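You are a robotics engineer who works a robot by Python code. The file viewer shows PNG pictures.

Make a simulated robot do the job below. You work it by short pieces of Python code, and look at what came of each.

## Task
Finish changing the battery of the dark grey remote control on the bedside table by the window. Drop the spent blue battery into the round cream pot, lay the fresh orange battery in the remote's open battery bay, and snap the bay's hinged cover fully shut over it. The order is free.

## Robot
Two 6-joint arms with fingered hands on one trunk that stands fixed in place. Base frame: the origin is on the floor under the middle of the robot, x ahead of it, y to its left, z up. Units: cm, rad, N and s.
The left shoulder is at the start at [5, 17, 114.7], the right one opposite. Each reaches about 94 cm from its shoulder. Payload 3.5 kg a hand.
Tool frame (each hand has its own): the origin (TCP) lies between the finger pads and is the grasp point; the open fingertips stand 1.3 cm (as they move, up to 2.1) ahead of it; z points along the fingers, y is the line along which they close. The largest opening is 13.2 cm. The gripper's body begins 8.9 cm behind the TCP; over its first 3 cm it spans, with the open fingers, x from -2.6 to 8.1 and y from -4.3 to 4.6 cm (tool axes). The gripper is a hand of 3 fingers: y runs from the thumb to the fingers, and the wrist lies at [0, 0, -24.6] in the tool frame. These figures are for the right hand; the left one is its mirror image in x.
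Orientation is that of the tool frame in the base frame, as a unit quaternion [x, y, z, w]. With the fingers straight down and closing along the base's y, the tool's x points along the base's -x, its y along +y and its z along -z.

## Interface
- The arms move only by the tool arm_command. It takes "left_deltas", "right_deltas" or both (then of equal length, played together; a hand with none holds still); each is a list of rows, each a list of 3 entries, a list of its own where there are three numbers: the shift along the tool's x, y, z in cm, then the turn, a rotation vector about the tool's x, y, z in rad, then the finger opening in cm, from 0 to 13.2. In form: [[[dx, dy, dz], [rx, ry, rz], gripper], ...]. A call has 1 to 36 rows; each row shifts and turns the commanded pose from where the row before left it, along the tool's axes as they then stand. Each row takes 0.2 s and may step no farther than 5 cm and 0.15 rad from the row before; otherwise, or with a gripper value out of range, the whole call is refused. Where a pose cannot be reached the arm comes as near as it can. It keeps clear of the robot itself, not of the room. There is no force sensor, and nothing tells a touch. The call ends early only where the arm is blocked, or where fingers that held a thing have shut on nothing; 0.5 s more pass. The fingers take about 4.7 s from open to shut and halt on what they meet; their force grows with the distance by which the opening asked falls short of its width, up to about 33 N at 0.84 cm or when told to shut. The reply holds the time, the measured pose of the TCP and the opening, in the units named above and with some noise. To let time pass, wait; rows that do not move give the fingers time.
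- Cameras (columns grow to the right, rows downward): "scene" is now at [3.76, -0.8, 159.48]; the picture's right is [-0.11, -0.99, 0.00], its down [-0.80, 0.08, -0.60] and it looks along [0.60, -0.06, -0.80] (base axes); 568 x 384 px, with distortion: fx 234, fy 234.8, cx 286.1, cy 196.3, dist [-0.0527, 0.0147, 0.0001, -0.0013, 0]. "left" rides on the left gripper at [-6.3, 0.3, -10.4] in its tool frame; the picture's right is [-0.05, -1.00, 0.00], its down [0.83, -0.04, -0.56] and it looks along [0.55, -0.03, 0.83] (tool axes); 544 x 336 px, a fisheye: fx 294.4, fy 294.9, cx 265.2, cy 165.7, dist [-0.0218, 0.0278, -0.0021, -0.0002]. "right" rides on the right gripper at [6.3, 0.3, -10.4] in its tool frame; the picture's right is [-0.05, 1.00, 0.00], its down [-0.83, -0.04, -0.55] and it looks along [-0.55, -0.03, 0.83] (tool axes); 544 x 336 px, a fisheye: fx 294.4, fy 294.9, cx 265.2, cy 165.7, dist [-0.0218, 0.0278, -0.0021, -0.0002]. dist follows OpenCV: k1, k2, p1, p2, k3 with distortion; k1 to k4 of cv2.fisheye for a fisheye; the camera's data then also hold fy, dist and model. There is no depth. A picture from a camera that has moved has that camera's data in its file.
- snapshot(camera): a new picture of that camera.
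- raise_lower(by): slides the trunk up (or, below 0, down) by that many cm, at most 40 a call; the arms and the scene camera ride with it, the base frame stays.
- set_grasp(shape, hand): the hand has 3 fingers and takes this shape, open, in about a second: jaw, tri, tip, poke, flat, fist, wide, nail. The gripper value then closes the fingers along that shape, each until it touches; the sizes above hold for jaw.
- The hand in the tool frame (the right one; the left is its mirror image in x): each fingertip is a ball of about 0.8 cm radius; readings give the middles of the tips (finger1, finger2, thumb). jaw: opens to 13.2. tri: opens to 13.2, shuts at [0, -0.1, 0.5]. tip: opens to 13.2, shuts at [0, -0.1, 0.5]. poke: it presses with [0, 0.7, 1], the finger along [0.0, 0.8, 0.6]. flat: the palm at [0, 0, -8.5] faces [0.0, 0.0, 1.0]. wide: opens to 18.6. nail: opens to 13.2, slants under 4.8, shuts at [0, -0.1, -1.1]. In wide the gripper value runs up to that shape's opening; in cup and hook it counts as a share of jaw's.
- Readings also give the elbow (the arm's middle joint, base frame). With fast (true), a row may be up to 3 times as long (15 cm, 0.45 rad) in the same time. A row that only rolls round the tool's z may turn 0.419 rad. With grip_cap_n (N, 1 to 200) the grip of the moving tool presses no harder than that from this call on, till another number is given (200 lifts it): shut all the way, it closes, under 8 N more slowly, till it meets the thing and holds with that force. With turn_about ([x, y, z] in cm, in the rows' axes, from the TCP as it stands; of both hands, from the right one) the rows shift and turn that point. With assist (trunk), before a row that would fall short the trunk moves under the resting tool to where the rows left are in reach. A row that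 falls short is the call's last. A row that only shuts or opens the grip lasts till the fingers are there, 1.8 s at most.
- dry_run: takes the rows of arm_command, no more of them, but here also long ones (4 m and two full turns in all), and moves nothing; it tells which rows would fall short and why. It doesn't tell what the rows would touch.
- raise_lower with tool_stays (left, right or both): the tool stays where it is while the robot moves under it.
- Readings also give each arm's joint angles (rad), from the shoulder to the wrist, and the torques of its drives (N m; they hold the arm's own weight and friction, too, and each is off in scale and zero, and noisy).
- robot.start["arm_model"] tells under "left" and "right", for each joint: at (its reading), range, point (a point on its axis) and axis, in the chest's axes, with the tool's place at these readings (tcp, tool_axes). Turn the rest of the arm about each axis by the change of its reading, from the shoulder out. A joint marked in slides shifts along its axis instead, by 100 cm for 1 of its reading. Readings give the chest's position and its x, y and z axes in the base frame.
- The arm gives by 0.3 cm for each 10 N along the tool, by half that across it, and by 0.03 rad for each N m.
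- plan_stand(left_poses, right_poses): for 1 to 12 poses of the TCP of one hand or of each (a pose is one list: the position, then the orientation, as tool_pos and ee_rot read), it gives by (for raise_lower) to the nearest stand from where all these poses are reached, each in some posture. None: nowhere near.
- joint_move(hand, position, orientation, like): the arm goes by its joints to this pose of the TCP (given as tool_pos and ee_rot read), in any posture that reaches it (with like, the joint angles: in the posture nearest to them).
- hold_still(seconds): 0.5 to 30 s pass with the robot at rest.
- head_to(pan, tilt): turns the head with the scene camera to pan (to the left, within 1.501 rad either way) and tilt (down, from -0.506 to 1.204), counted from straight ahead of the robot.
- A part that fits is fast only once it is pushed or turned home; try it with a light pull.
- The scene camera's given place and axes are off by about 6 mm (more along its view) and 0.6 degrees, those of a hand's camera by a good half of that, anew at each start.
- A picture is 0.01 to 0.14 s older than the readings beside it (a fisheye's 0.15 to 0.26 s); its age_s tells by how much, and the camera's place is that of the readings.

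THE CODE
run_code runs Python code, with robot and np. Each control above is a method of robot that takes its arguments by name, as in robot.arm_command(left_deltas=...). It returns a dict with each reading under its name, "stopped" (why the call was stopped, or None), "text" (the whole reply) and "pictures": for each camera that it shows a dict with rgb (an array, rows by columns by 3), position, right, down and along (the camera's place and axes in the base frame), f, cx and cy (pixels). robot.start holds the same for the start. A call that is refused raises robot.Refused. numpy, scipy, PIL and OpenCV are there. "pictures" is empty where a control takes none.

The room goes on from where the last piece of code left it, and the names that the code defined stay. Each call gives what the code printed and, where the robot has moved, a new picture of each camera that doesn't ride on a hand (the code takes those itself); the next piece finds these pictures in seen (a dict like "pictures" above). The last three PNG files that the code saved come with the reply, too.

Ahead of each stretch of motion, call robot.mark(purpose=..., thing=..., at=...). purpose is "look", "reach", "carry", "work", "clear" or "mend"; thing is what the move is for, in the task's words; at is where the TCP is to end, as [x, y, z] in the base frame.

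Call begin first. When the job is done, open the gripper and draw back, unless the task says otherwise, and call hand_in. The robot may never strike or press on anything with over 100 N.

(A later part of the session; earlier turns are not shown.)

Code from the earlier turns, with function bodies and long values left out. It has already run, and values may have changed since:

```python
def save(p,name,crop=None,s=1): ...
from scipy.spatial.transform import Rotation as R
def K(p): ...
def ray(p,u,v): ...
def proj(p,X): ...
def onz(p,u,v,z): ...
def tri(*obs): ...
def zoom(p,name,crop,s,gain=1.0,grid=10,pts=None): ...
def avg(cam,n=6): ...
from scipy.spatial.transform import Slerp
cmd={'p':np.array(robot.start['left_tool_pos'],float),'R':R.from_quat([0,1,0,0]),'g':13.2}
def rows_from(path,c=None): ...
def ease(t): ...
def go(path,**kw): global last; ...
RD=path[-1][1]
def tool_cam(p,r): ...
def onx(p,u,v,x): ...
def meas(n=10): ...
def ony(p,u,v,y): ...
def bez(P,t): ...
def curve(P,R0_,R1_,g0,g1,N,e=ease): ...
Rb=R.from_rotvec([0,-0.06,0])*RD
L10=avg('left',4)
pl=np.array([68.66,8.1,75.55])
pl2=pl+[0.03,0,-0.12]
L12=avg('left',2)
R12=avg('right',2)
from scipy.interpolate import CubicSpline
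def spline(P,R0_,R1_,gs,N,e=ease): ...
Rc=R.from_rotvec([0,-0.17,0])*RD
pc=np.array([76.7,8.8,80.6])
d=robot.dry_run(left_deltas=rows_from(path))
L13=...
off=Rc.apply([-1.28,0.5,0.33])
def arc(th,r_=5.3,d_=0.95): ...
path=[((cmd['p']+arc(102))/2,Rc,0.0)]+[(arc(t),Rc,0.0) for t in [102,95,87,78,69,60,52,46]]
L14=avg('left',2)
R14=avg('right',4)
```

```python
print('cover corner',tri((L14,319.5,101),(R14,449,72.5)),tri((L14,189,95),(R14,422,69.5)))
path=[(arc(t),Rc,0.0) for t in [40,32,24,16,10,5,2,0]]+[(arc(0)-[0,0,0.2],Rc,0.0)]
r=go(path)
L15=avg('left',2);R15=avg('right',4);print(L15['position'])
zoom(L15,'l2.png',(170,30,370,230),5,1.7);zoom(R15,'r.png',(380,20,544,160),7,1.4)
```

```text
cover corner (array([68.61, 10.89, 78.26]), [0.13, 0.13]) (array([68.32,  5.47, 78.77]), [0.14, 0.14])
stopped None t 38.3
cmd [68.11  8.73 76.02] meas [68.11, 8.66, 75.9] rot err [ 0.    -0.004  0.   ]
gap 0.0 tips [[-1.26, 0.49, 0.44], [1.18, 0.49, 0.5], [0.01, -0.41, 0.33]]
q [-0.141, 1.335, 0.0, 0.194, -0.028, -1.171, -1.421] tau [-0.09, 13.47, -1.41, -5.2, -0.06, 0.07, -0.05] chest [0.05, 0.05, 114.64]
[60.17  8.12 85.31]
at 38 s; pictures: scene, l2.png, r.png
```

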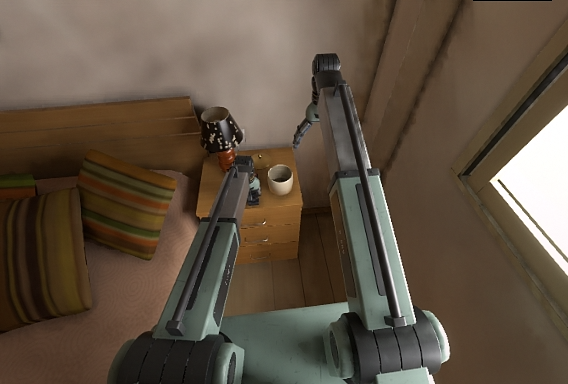

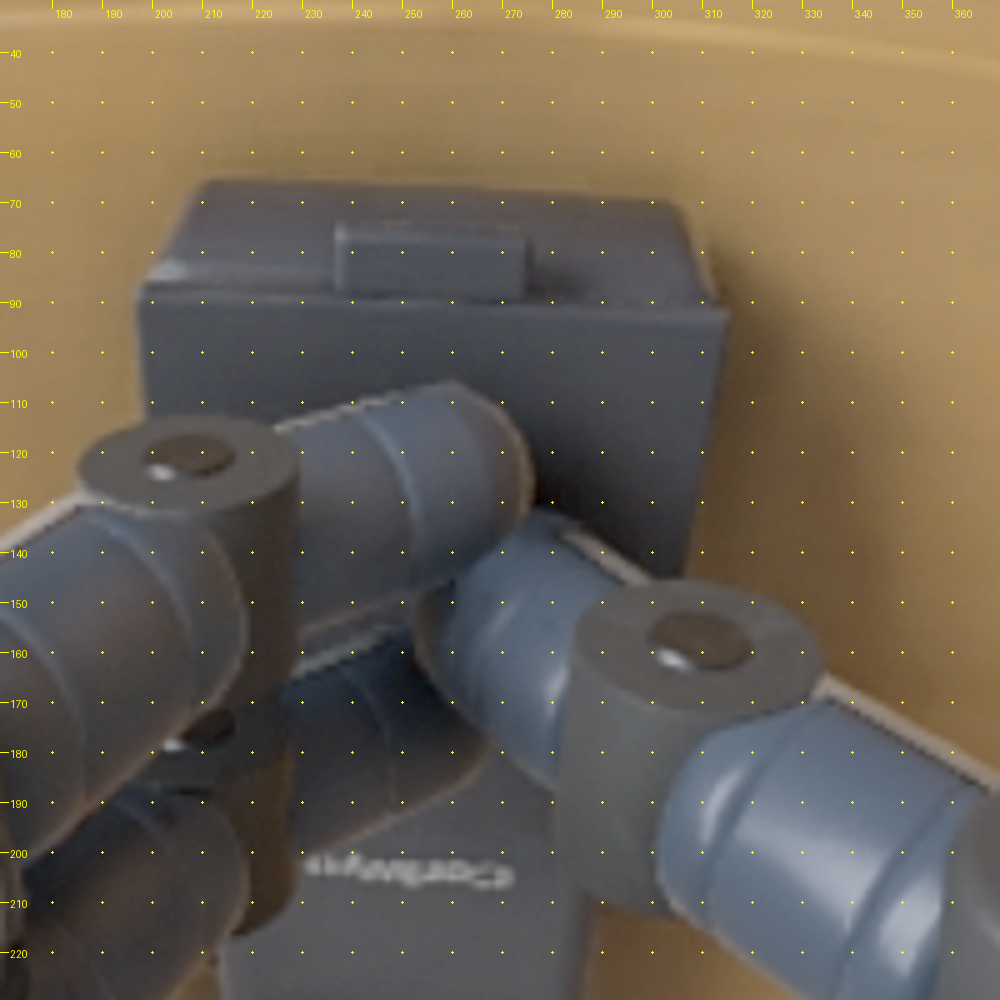

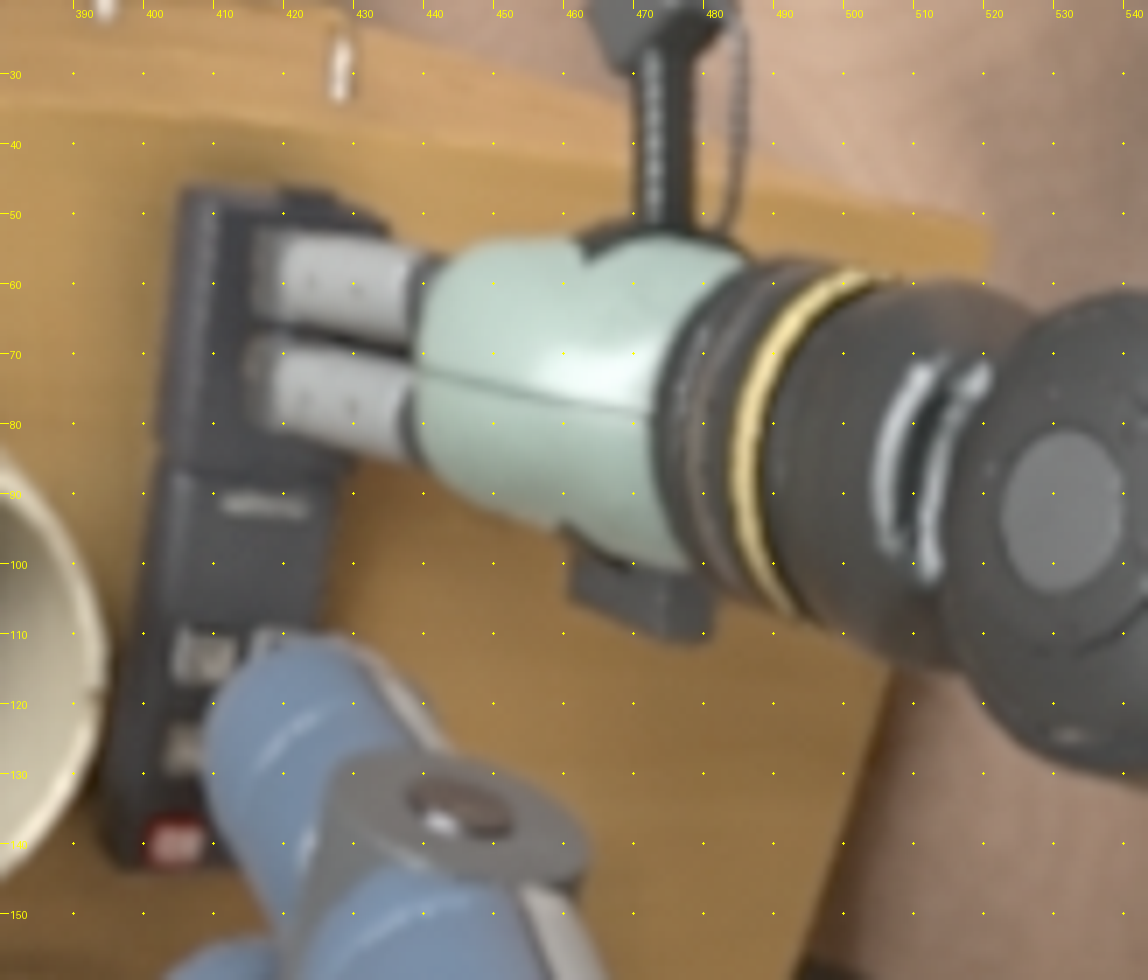

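```python
p0=cmd['p'].copy()
robot.mark(purpose='work',thing="battery bay's hinged cover",at=[float(x) for x in p0-[0,0,0.5]])
r=go([(p0-[0,0,0.25],Rc,0.0),(p0-[0,0,0.5],Rc,0.0),(p0-[0,0,0.5],Rc,0.0)])
L16=avg('left',2);R16=avg('right',4);print(L16['position'])
zoom(L16,'l2.png',(170,30,370,230),5,1.7);zoom(R16,'r.png',(380,20,544,160),7,1.4)
```

```text
stopped None t 39.0
cmd [68.11  8.73 75.52] meas [68.15, 8.53, 75.89] rot err [-0.002 -0.004 -0.002]
gap 0.0 tips [[-1.24, 0.34, 0.43], [1.18, 0.49, 0.5], [0.01, -0.41, 0.33]]
q [-0.141, 1.332, 0.0, 0.195, -0.024, -1.171, -1.421] tau [1.47, 7.41, -1.39, -3.3, -0.58, -0.08, -0.08] chest [-0.04, -0.14, 114.57]
[60.19  8.15 85.05]
at 39 s; pictures: scene, l2.png, r.png
```

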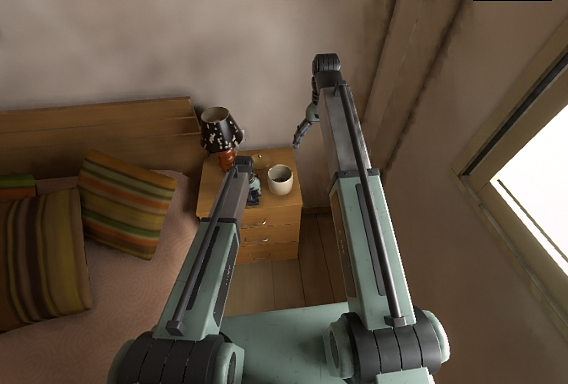

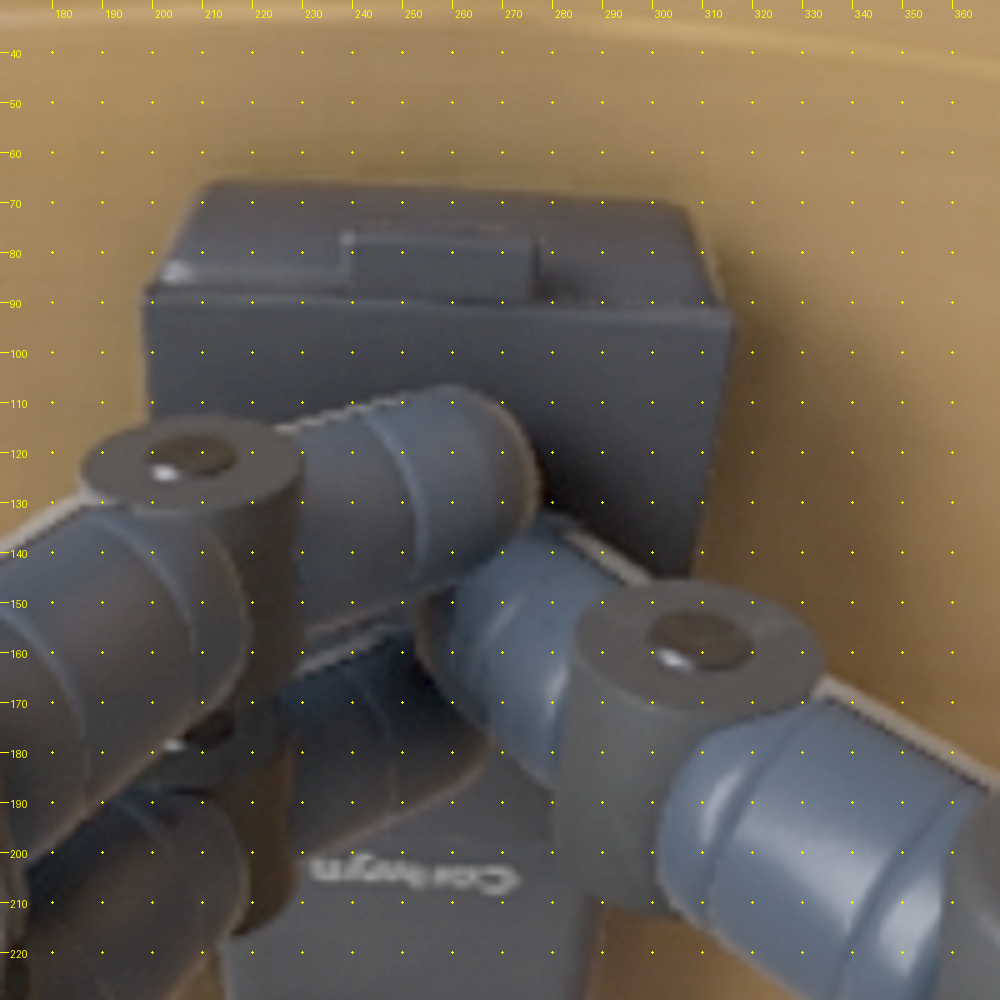

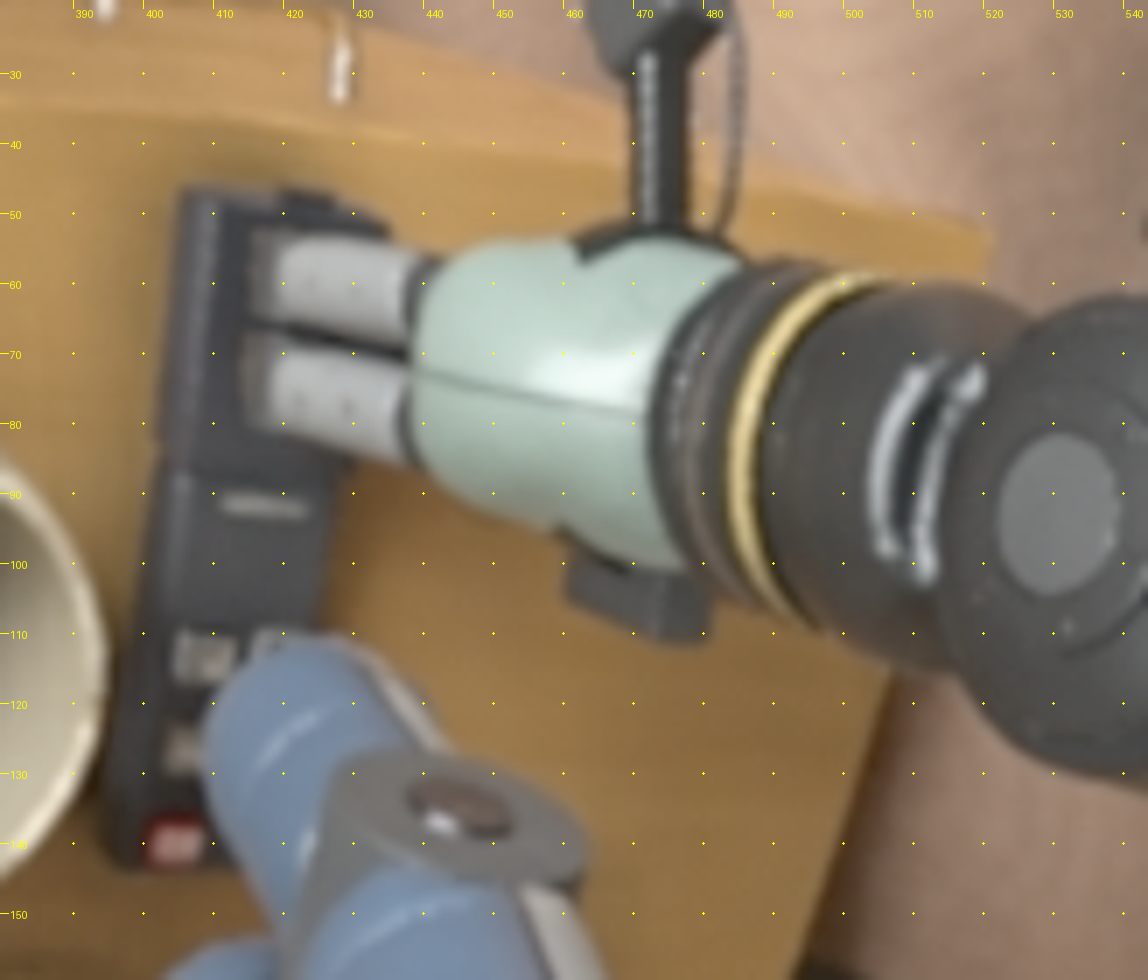

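```python
for P,nm in [(L15,'15'),(L16,'16')]:
    a,b=((197,88),(315.3,92.5)) if nm=='15' else ((198,88.5),(316.5,93))
    for z in [74.1,74.3,74.5,74.7]:
        A=onz(P,*a,z);B=onz(P,*b,z);print(nm,z,A.round(2),B.round(2),np.linalg.norm(A-B).round(3))
    print('bottom',onz(P,257,67,71.85),onz(P,257,67,72.1))
print('L12 bottom',onz(L12,268,65.5,71.85),'L10',onz(L10,266,57.3,71.85))
for z in [73.7,74.0]:
    print('body width',np.linalg.norm(onz(L12,209,81,z)-onz(L12,328,86.5,z)),np.linalg.norm(onz(L10,212,68,z)-onz(L10,320.5,73.5,z)))
print('cover width',np.linalg.norm(onz(L10,315.5,302,80.87)-onz(L10,201,299,80.87)),np.linalg.norm(onz(L13,179,85,80.87)-onz(L13,322.5,91,80.87)),onz(L13,179,85,80.87),onz(L10,201,299,80.87))
zoom(L16,'l2.png',(185,55,330,125),8,2.0)
zoom(R16,'r.png',(395,35,445,100),16,2.0)
S16=avg('scene',6);zoom(S16,'s.png',(235,180,275,215),24,1.8)
```

```text
15 74.1 [66.22  5.39 74.1 ] [66.19 10.54 74.1 ] 5.143
15 74.3 [66.11  5.44 74.3 ] [66.08 10.49 74.3 ] 5.051
15 74.5 [66.01  5.49 74.5 ] [65.97 10.45 74.5 ] 4.96
15 74.7 [65.9   5.54 74.7 ] [65.87 10.41 74.7 ] 4.868
bottom [66.15265509  7.93780407 71.85      ] [66.04153594  7.9411881  72.1       ]
16 74.1 [66.12  5.49 74.1 ] [66.08 10.53 74.1 ] 5.036
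16 74.3 [66.01  5.54 74.3 ] [65.97 10.49 74.3 ] 4.944
16 74.5 [65.9   5.59 74.5 ] [65.87 10.44 74.5 ] 4.852
16 74.7 [65.79  5.64 74.7 ] [65.76 10.4  74.7 ] 4.76
bottom [66.04905004  7.93168944 71.85      ] [65.93808318  7.93582411 72.1       ]
L12 bottom [66.03326825  7.91401627 71.85      ] L10 [65.98138853  7.9761766  71.85      ]
body width 5.100023390101278 4.978106776162565
body width 4.969810026949758 4.861976758056128
cover width 4.88381647061679 4.9135884788556945 [73.33742348  5.71025919 80.87      ] [73.32194199  5.64180249 80.87      ]
at 39 s; pictures: l2.png, r.png, s.png
```

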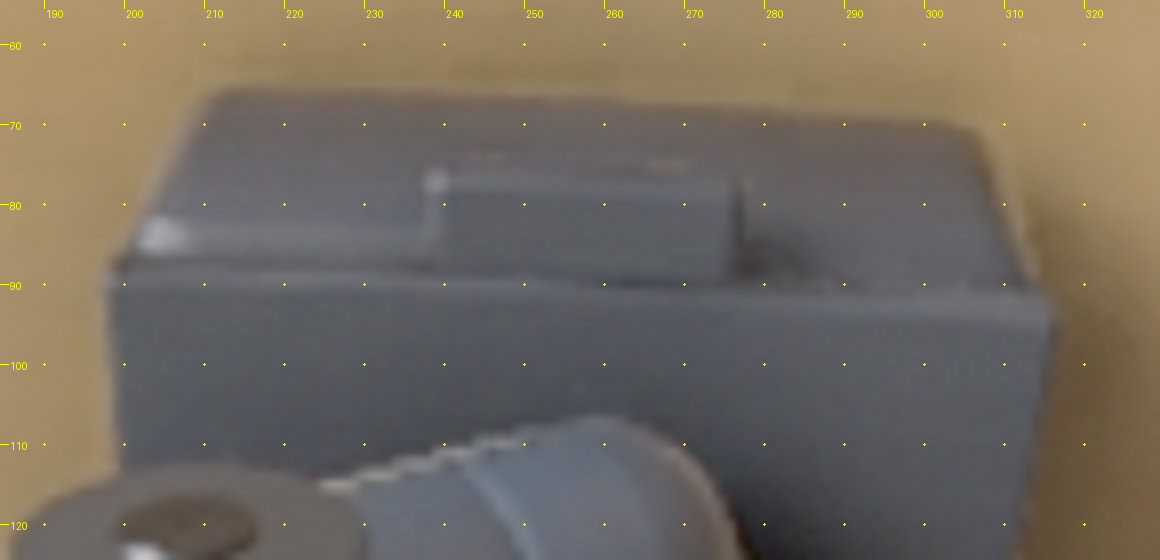

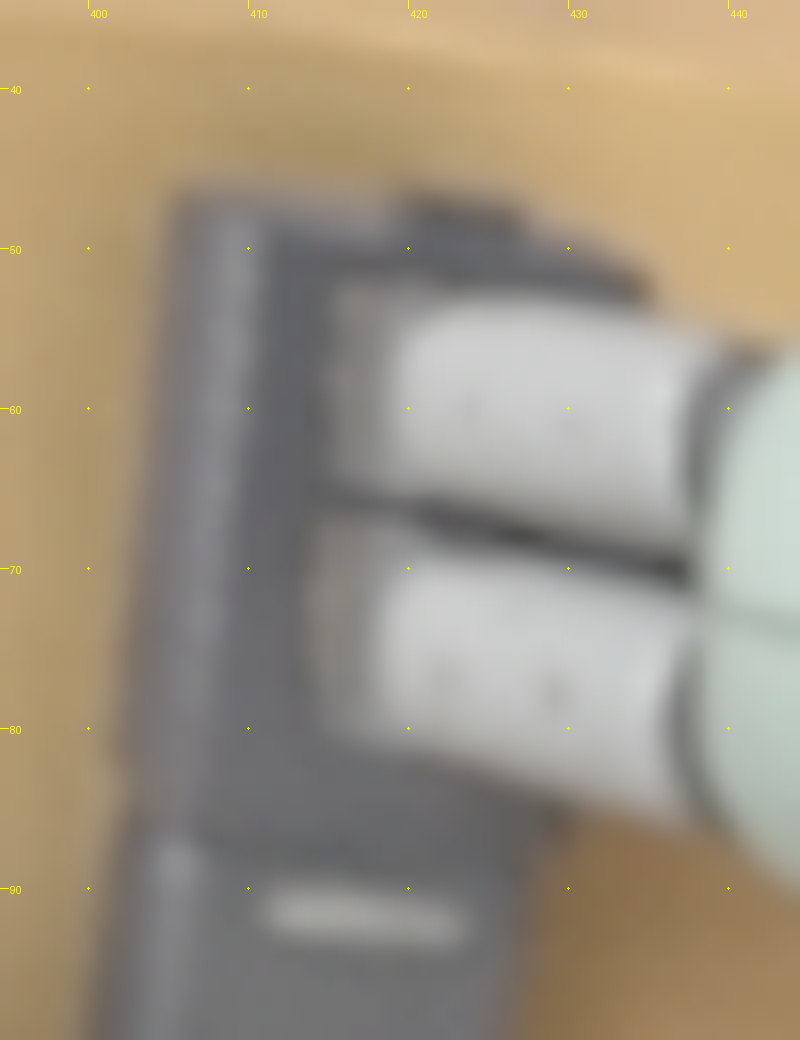

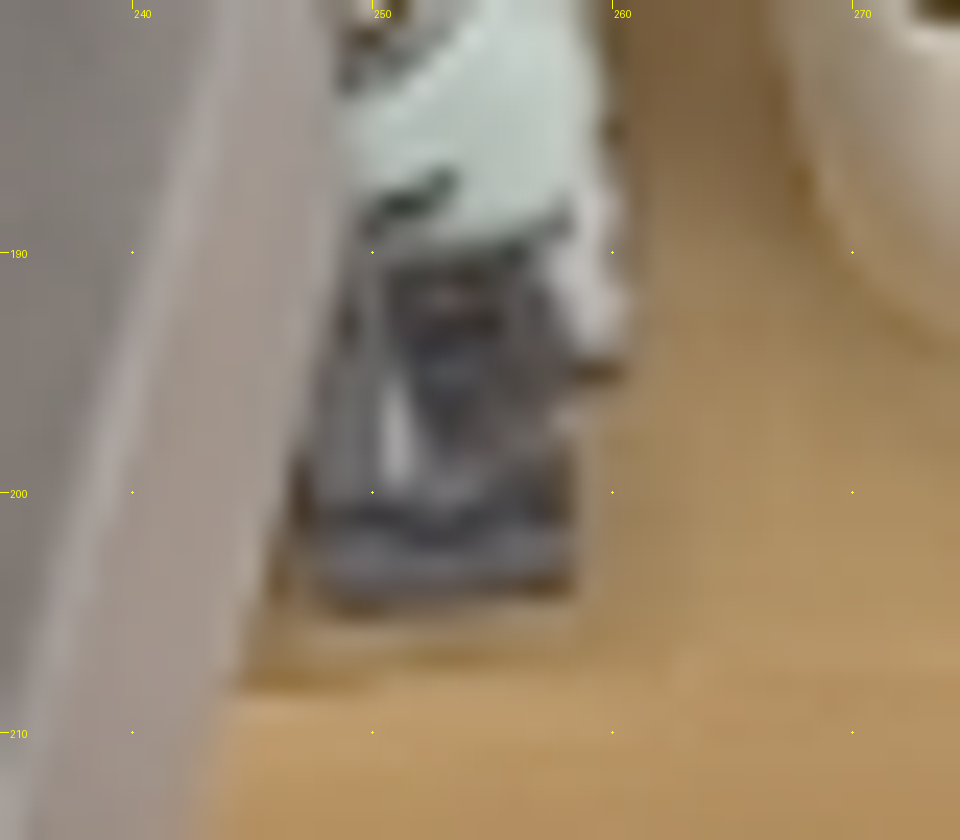

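```python
p0=cmd['p'].copy();pu=p0+[-0.6,0,2.5]
robot.mark(purpose='clear',thing="battery bay's hinged cover",at=[float(x) for x in pu])
r=go(curve([p0,p0+[0,0,1.6],pu],Rc,Rc,0,0,4))
L17=avg('left',3);R17=avg('right',4);print(L17['position'])
zoom(L17,'l2.png',(185,40,330,150),8,2.0)
zoom(R17,'r.png',(395,35,445,100),16,2.0)
```

```text
stopped None t 40.4
cmd [67.51  8.73 78.02] meas [67.53, 8.76, 77.8] rot err [ 0.    -0.004  0.   ]
gap 0.0 tips [[-1.2, 0.47, 0.48], [1.18, 0.49, 0.5], [0.01, -0.41, 0.33]]
q [-0.143, 1.361, 0.0, 0.183, -0.028, -1.199, -1.419] tau [-0.52, 15.12, -1.25, -5.29, -0.03, 0.23, 0.0] chest [0.17, 0.01, 114.7]
[59.47  8.34 87.06]
at 40 s; pictures: scene, l2.png, r.png
```

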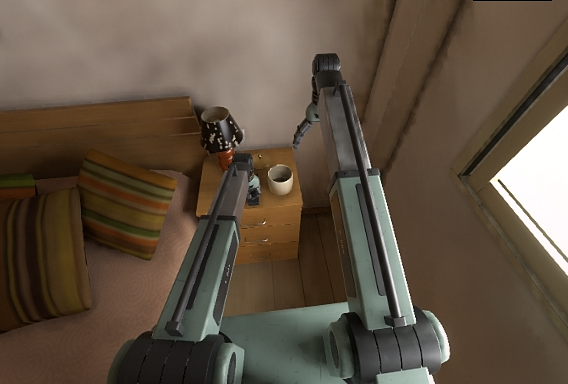

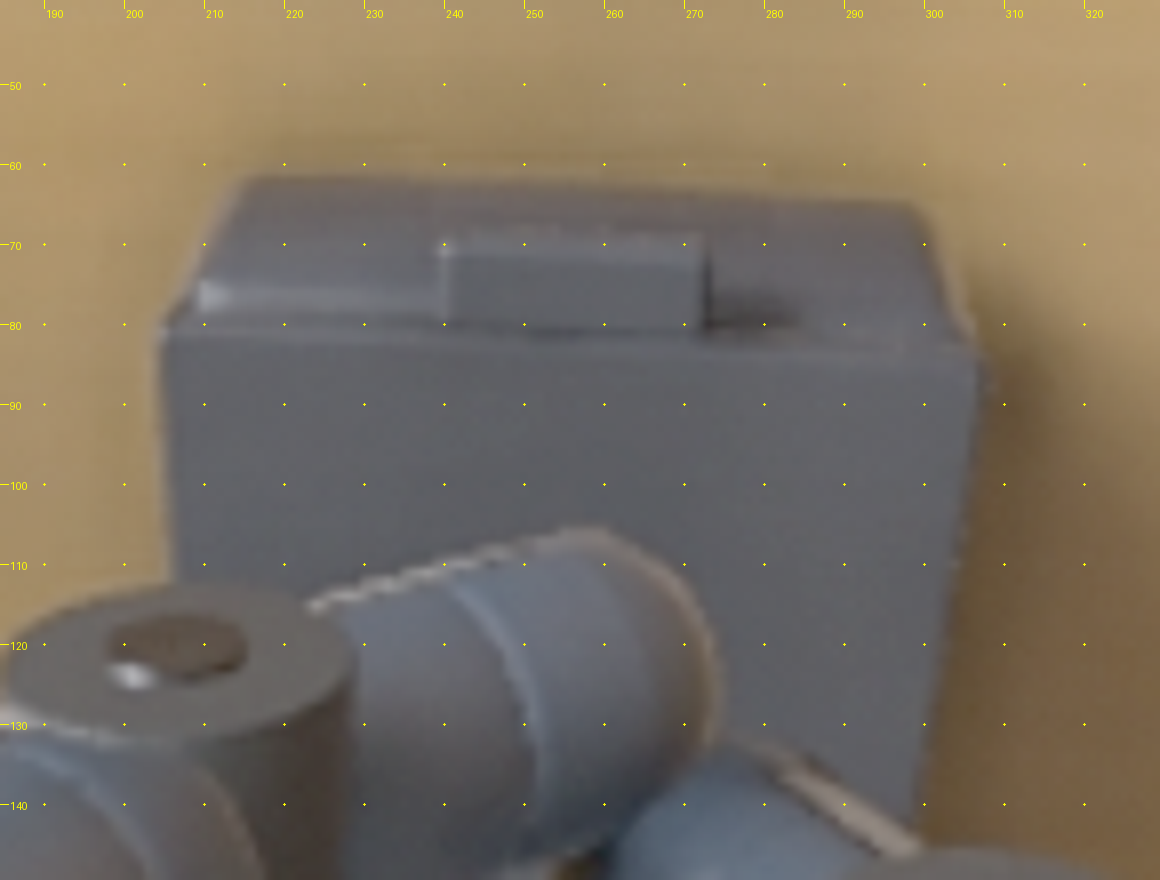

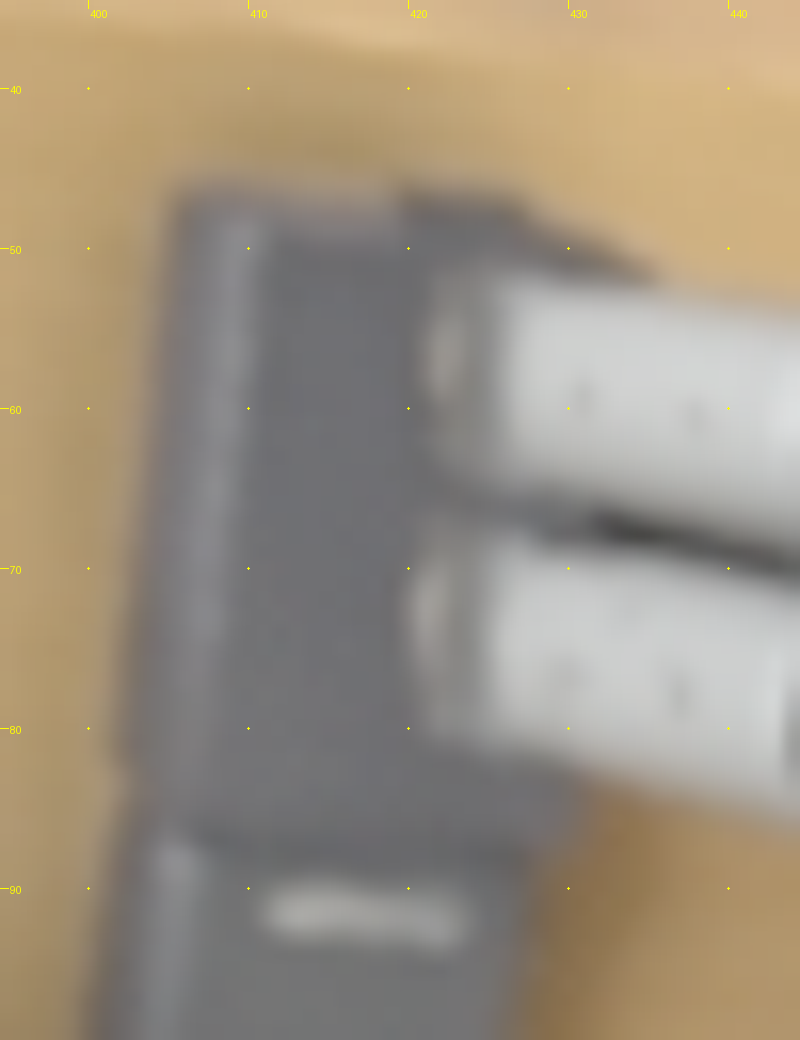

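```python
p0=cmd['p'].copy();pe=np.array([55.0,17.0,89.0])
path=[(p,Q,13.2) for p,Q,g in curve([p0,p0+[-3,1,6],pe],Rc,Rc,0,0,16)]
d=robot.dry_run(left_deltas=rows_from(path));print(d['text'])
if 'every row is in reach' not in d['text']:
    pe=np.array([58.0,17.0,90.0])
    path=[(p,Q,13.2) for p,Q,g in curve([p0,p0+[-3,1,6],pe],Rc,Rc,0,0,16)]
    d=robot.dry_run(left_deltas=rows_from(path));print(d['text'])
robot.mark(purpose='clear',thing="remote control",at=[float(x) for x in pe])
r=go(path)
L18=avg('left',4);R18=avg('right',4)
save(L18,'l.png',None,2)
u,v=proj(L18,[70,8,74])[0].astype(int)
zoom(L18,'l2.png',(u-50,v-45,u+50,v+55),10,2.0,pts=[[65.92,5.6,74.45],[65.92,10.45,74.45],[72.2,5.6,74.45],[72.2,10.45,74.45]])
zoom(R18,'r.png',(300,20,544,170),5,1.4)
```

```text
every row is in reach
left fingertips at the last pose, as now bent (base frame): [[53.9, 16.4, 88.2], [56.3, 16.4, 88.6], [55.0, 17.3, 88.6]]
stopped None t 44.1
cmd [55. 17. 89.] meas [54.92, 16.84, 88.83] rot err [ 0.    -0.002  0.   ]
gap 13.2 tips [[-1.22, 7.38, 0.61], [1.17, 7.34, 0.56], [0.08, -7.51, 0.39]]
q [-0.003, 1.538, 0.0, 0.04, -0.002, -1.372, -1.567] tau [-0.33, 12.06, -1.42, -1.62, -0.03, 0.18, -0.02] chest [0.15, 0.02, 114.7]
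at 44 s; pictures: scene, l.png, l2.png, r.png
```

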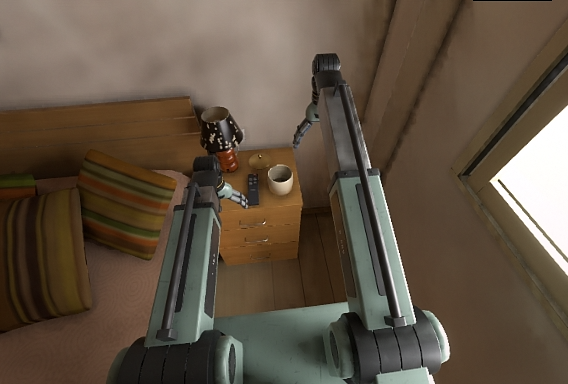

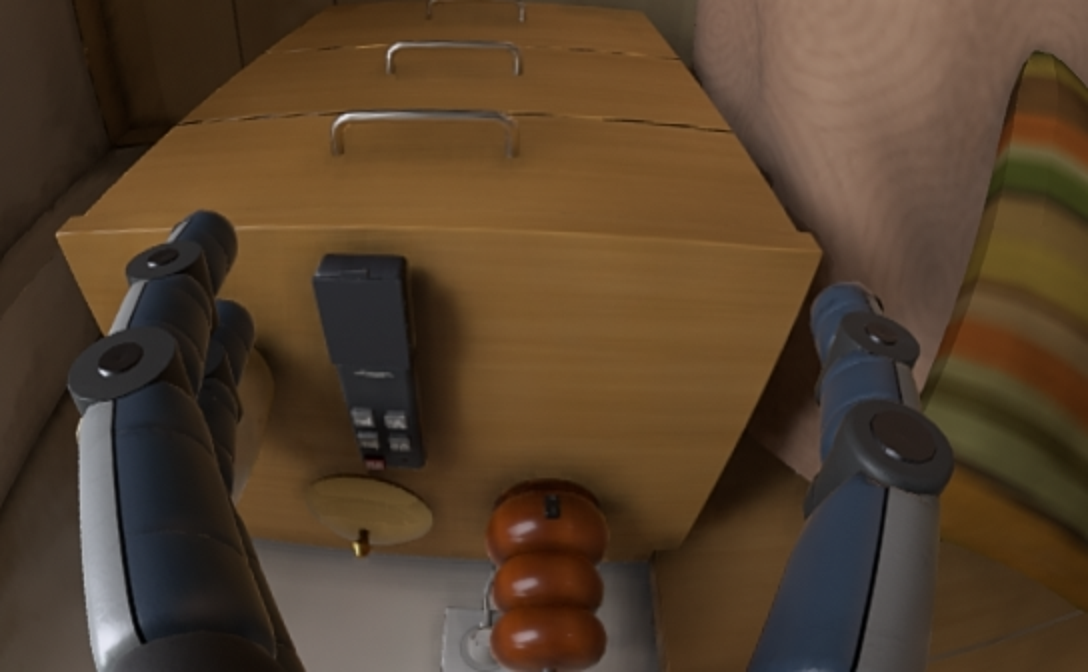

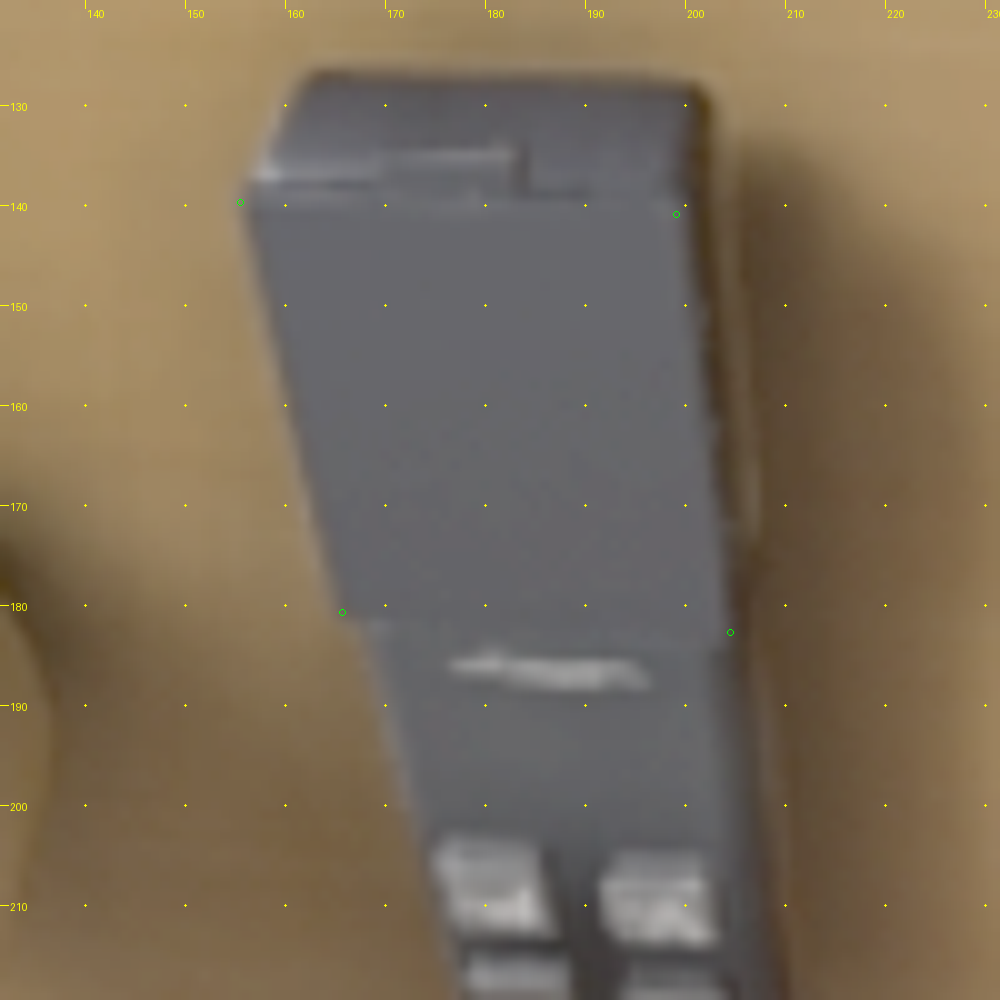

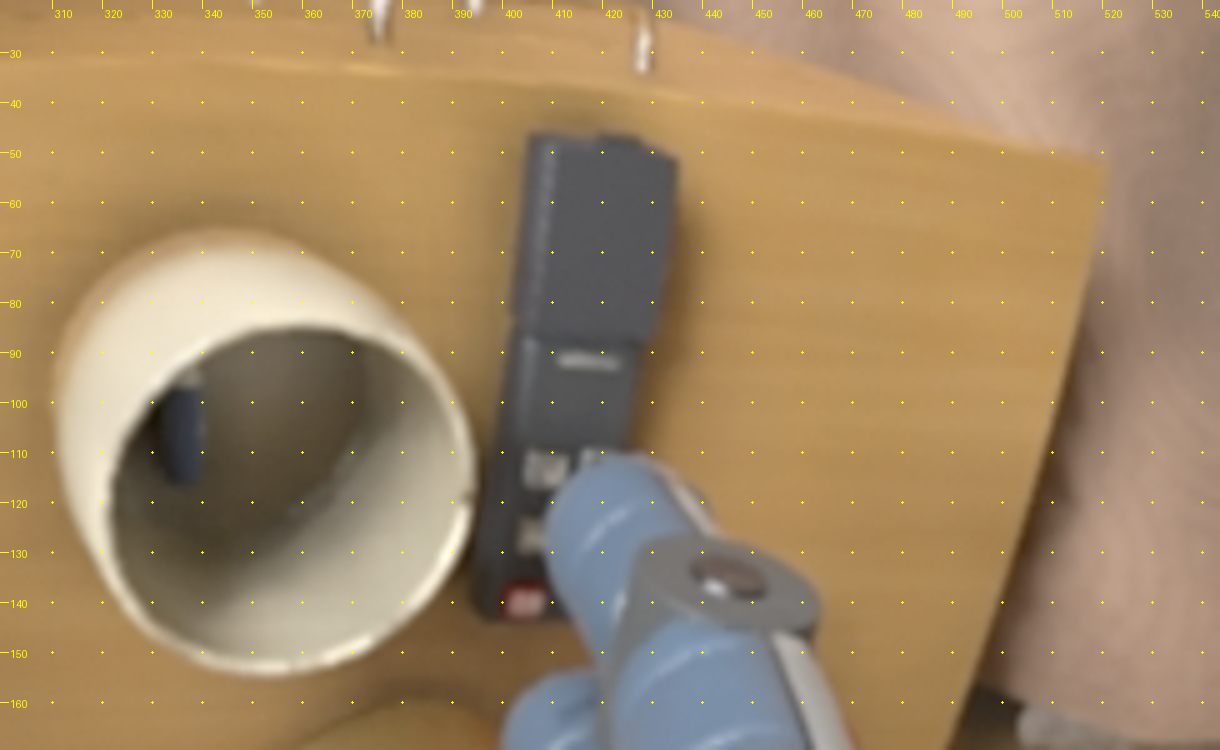

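Request:
hand_in()

```text
Handed in.
```

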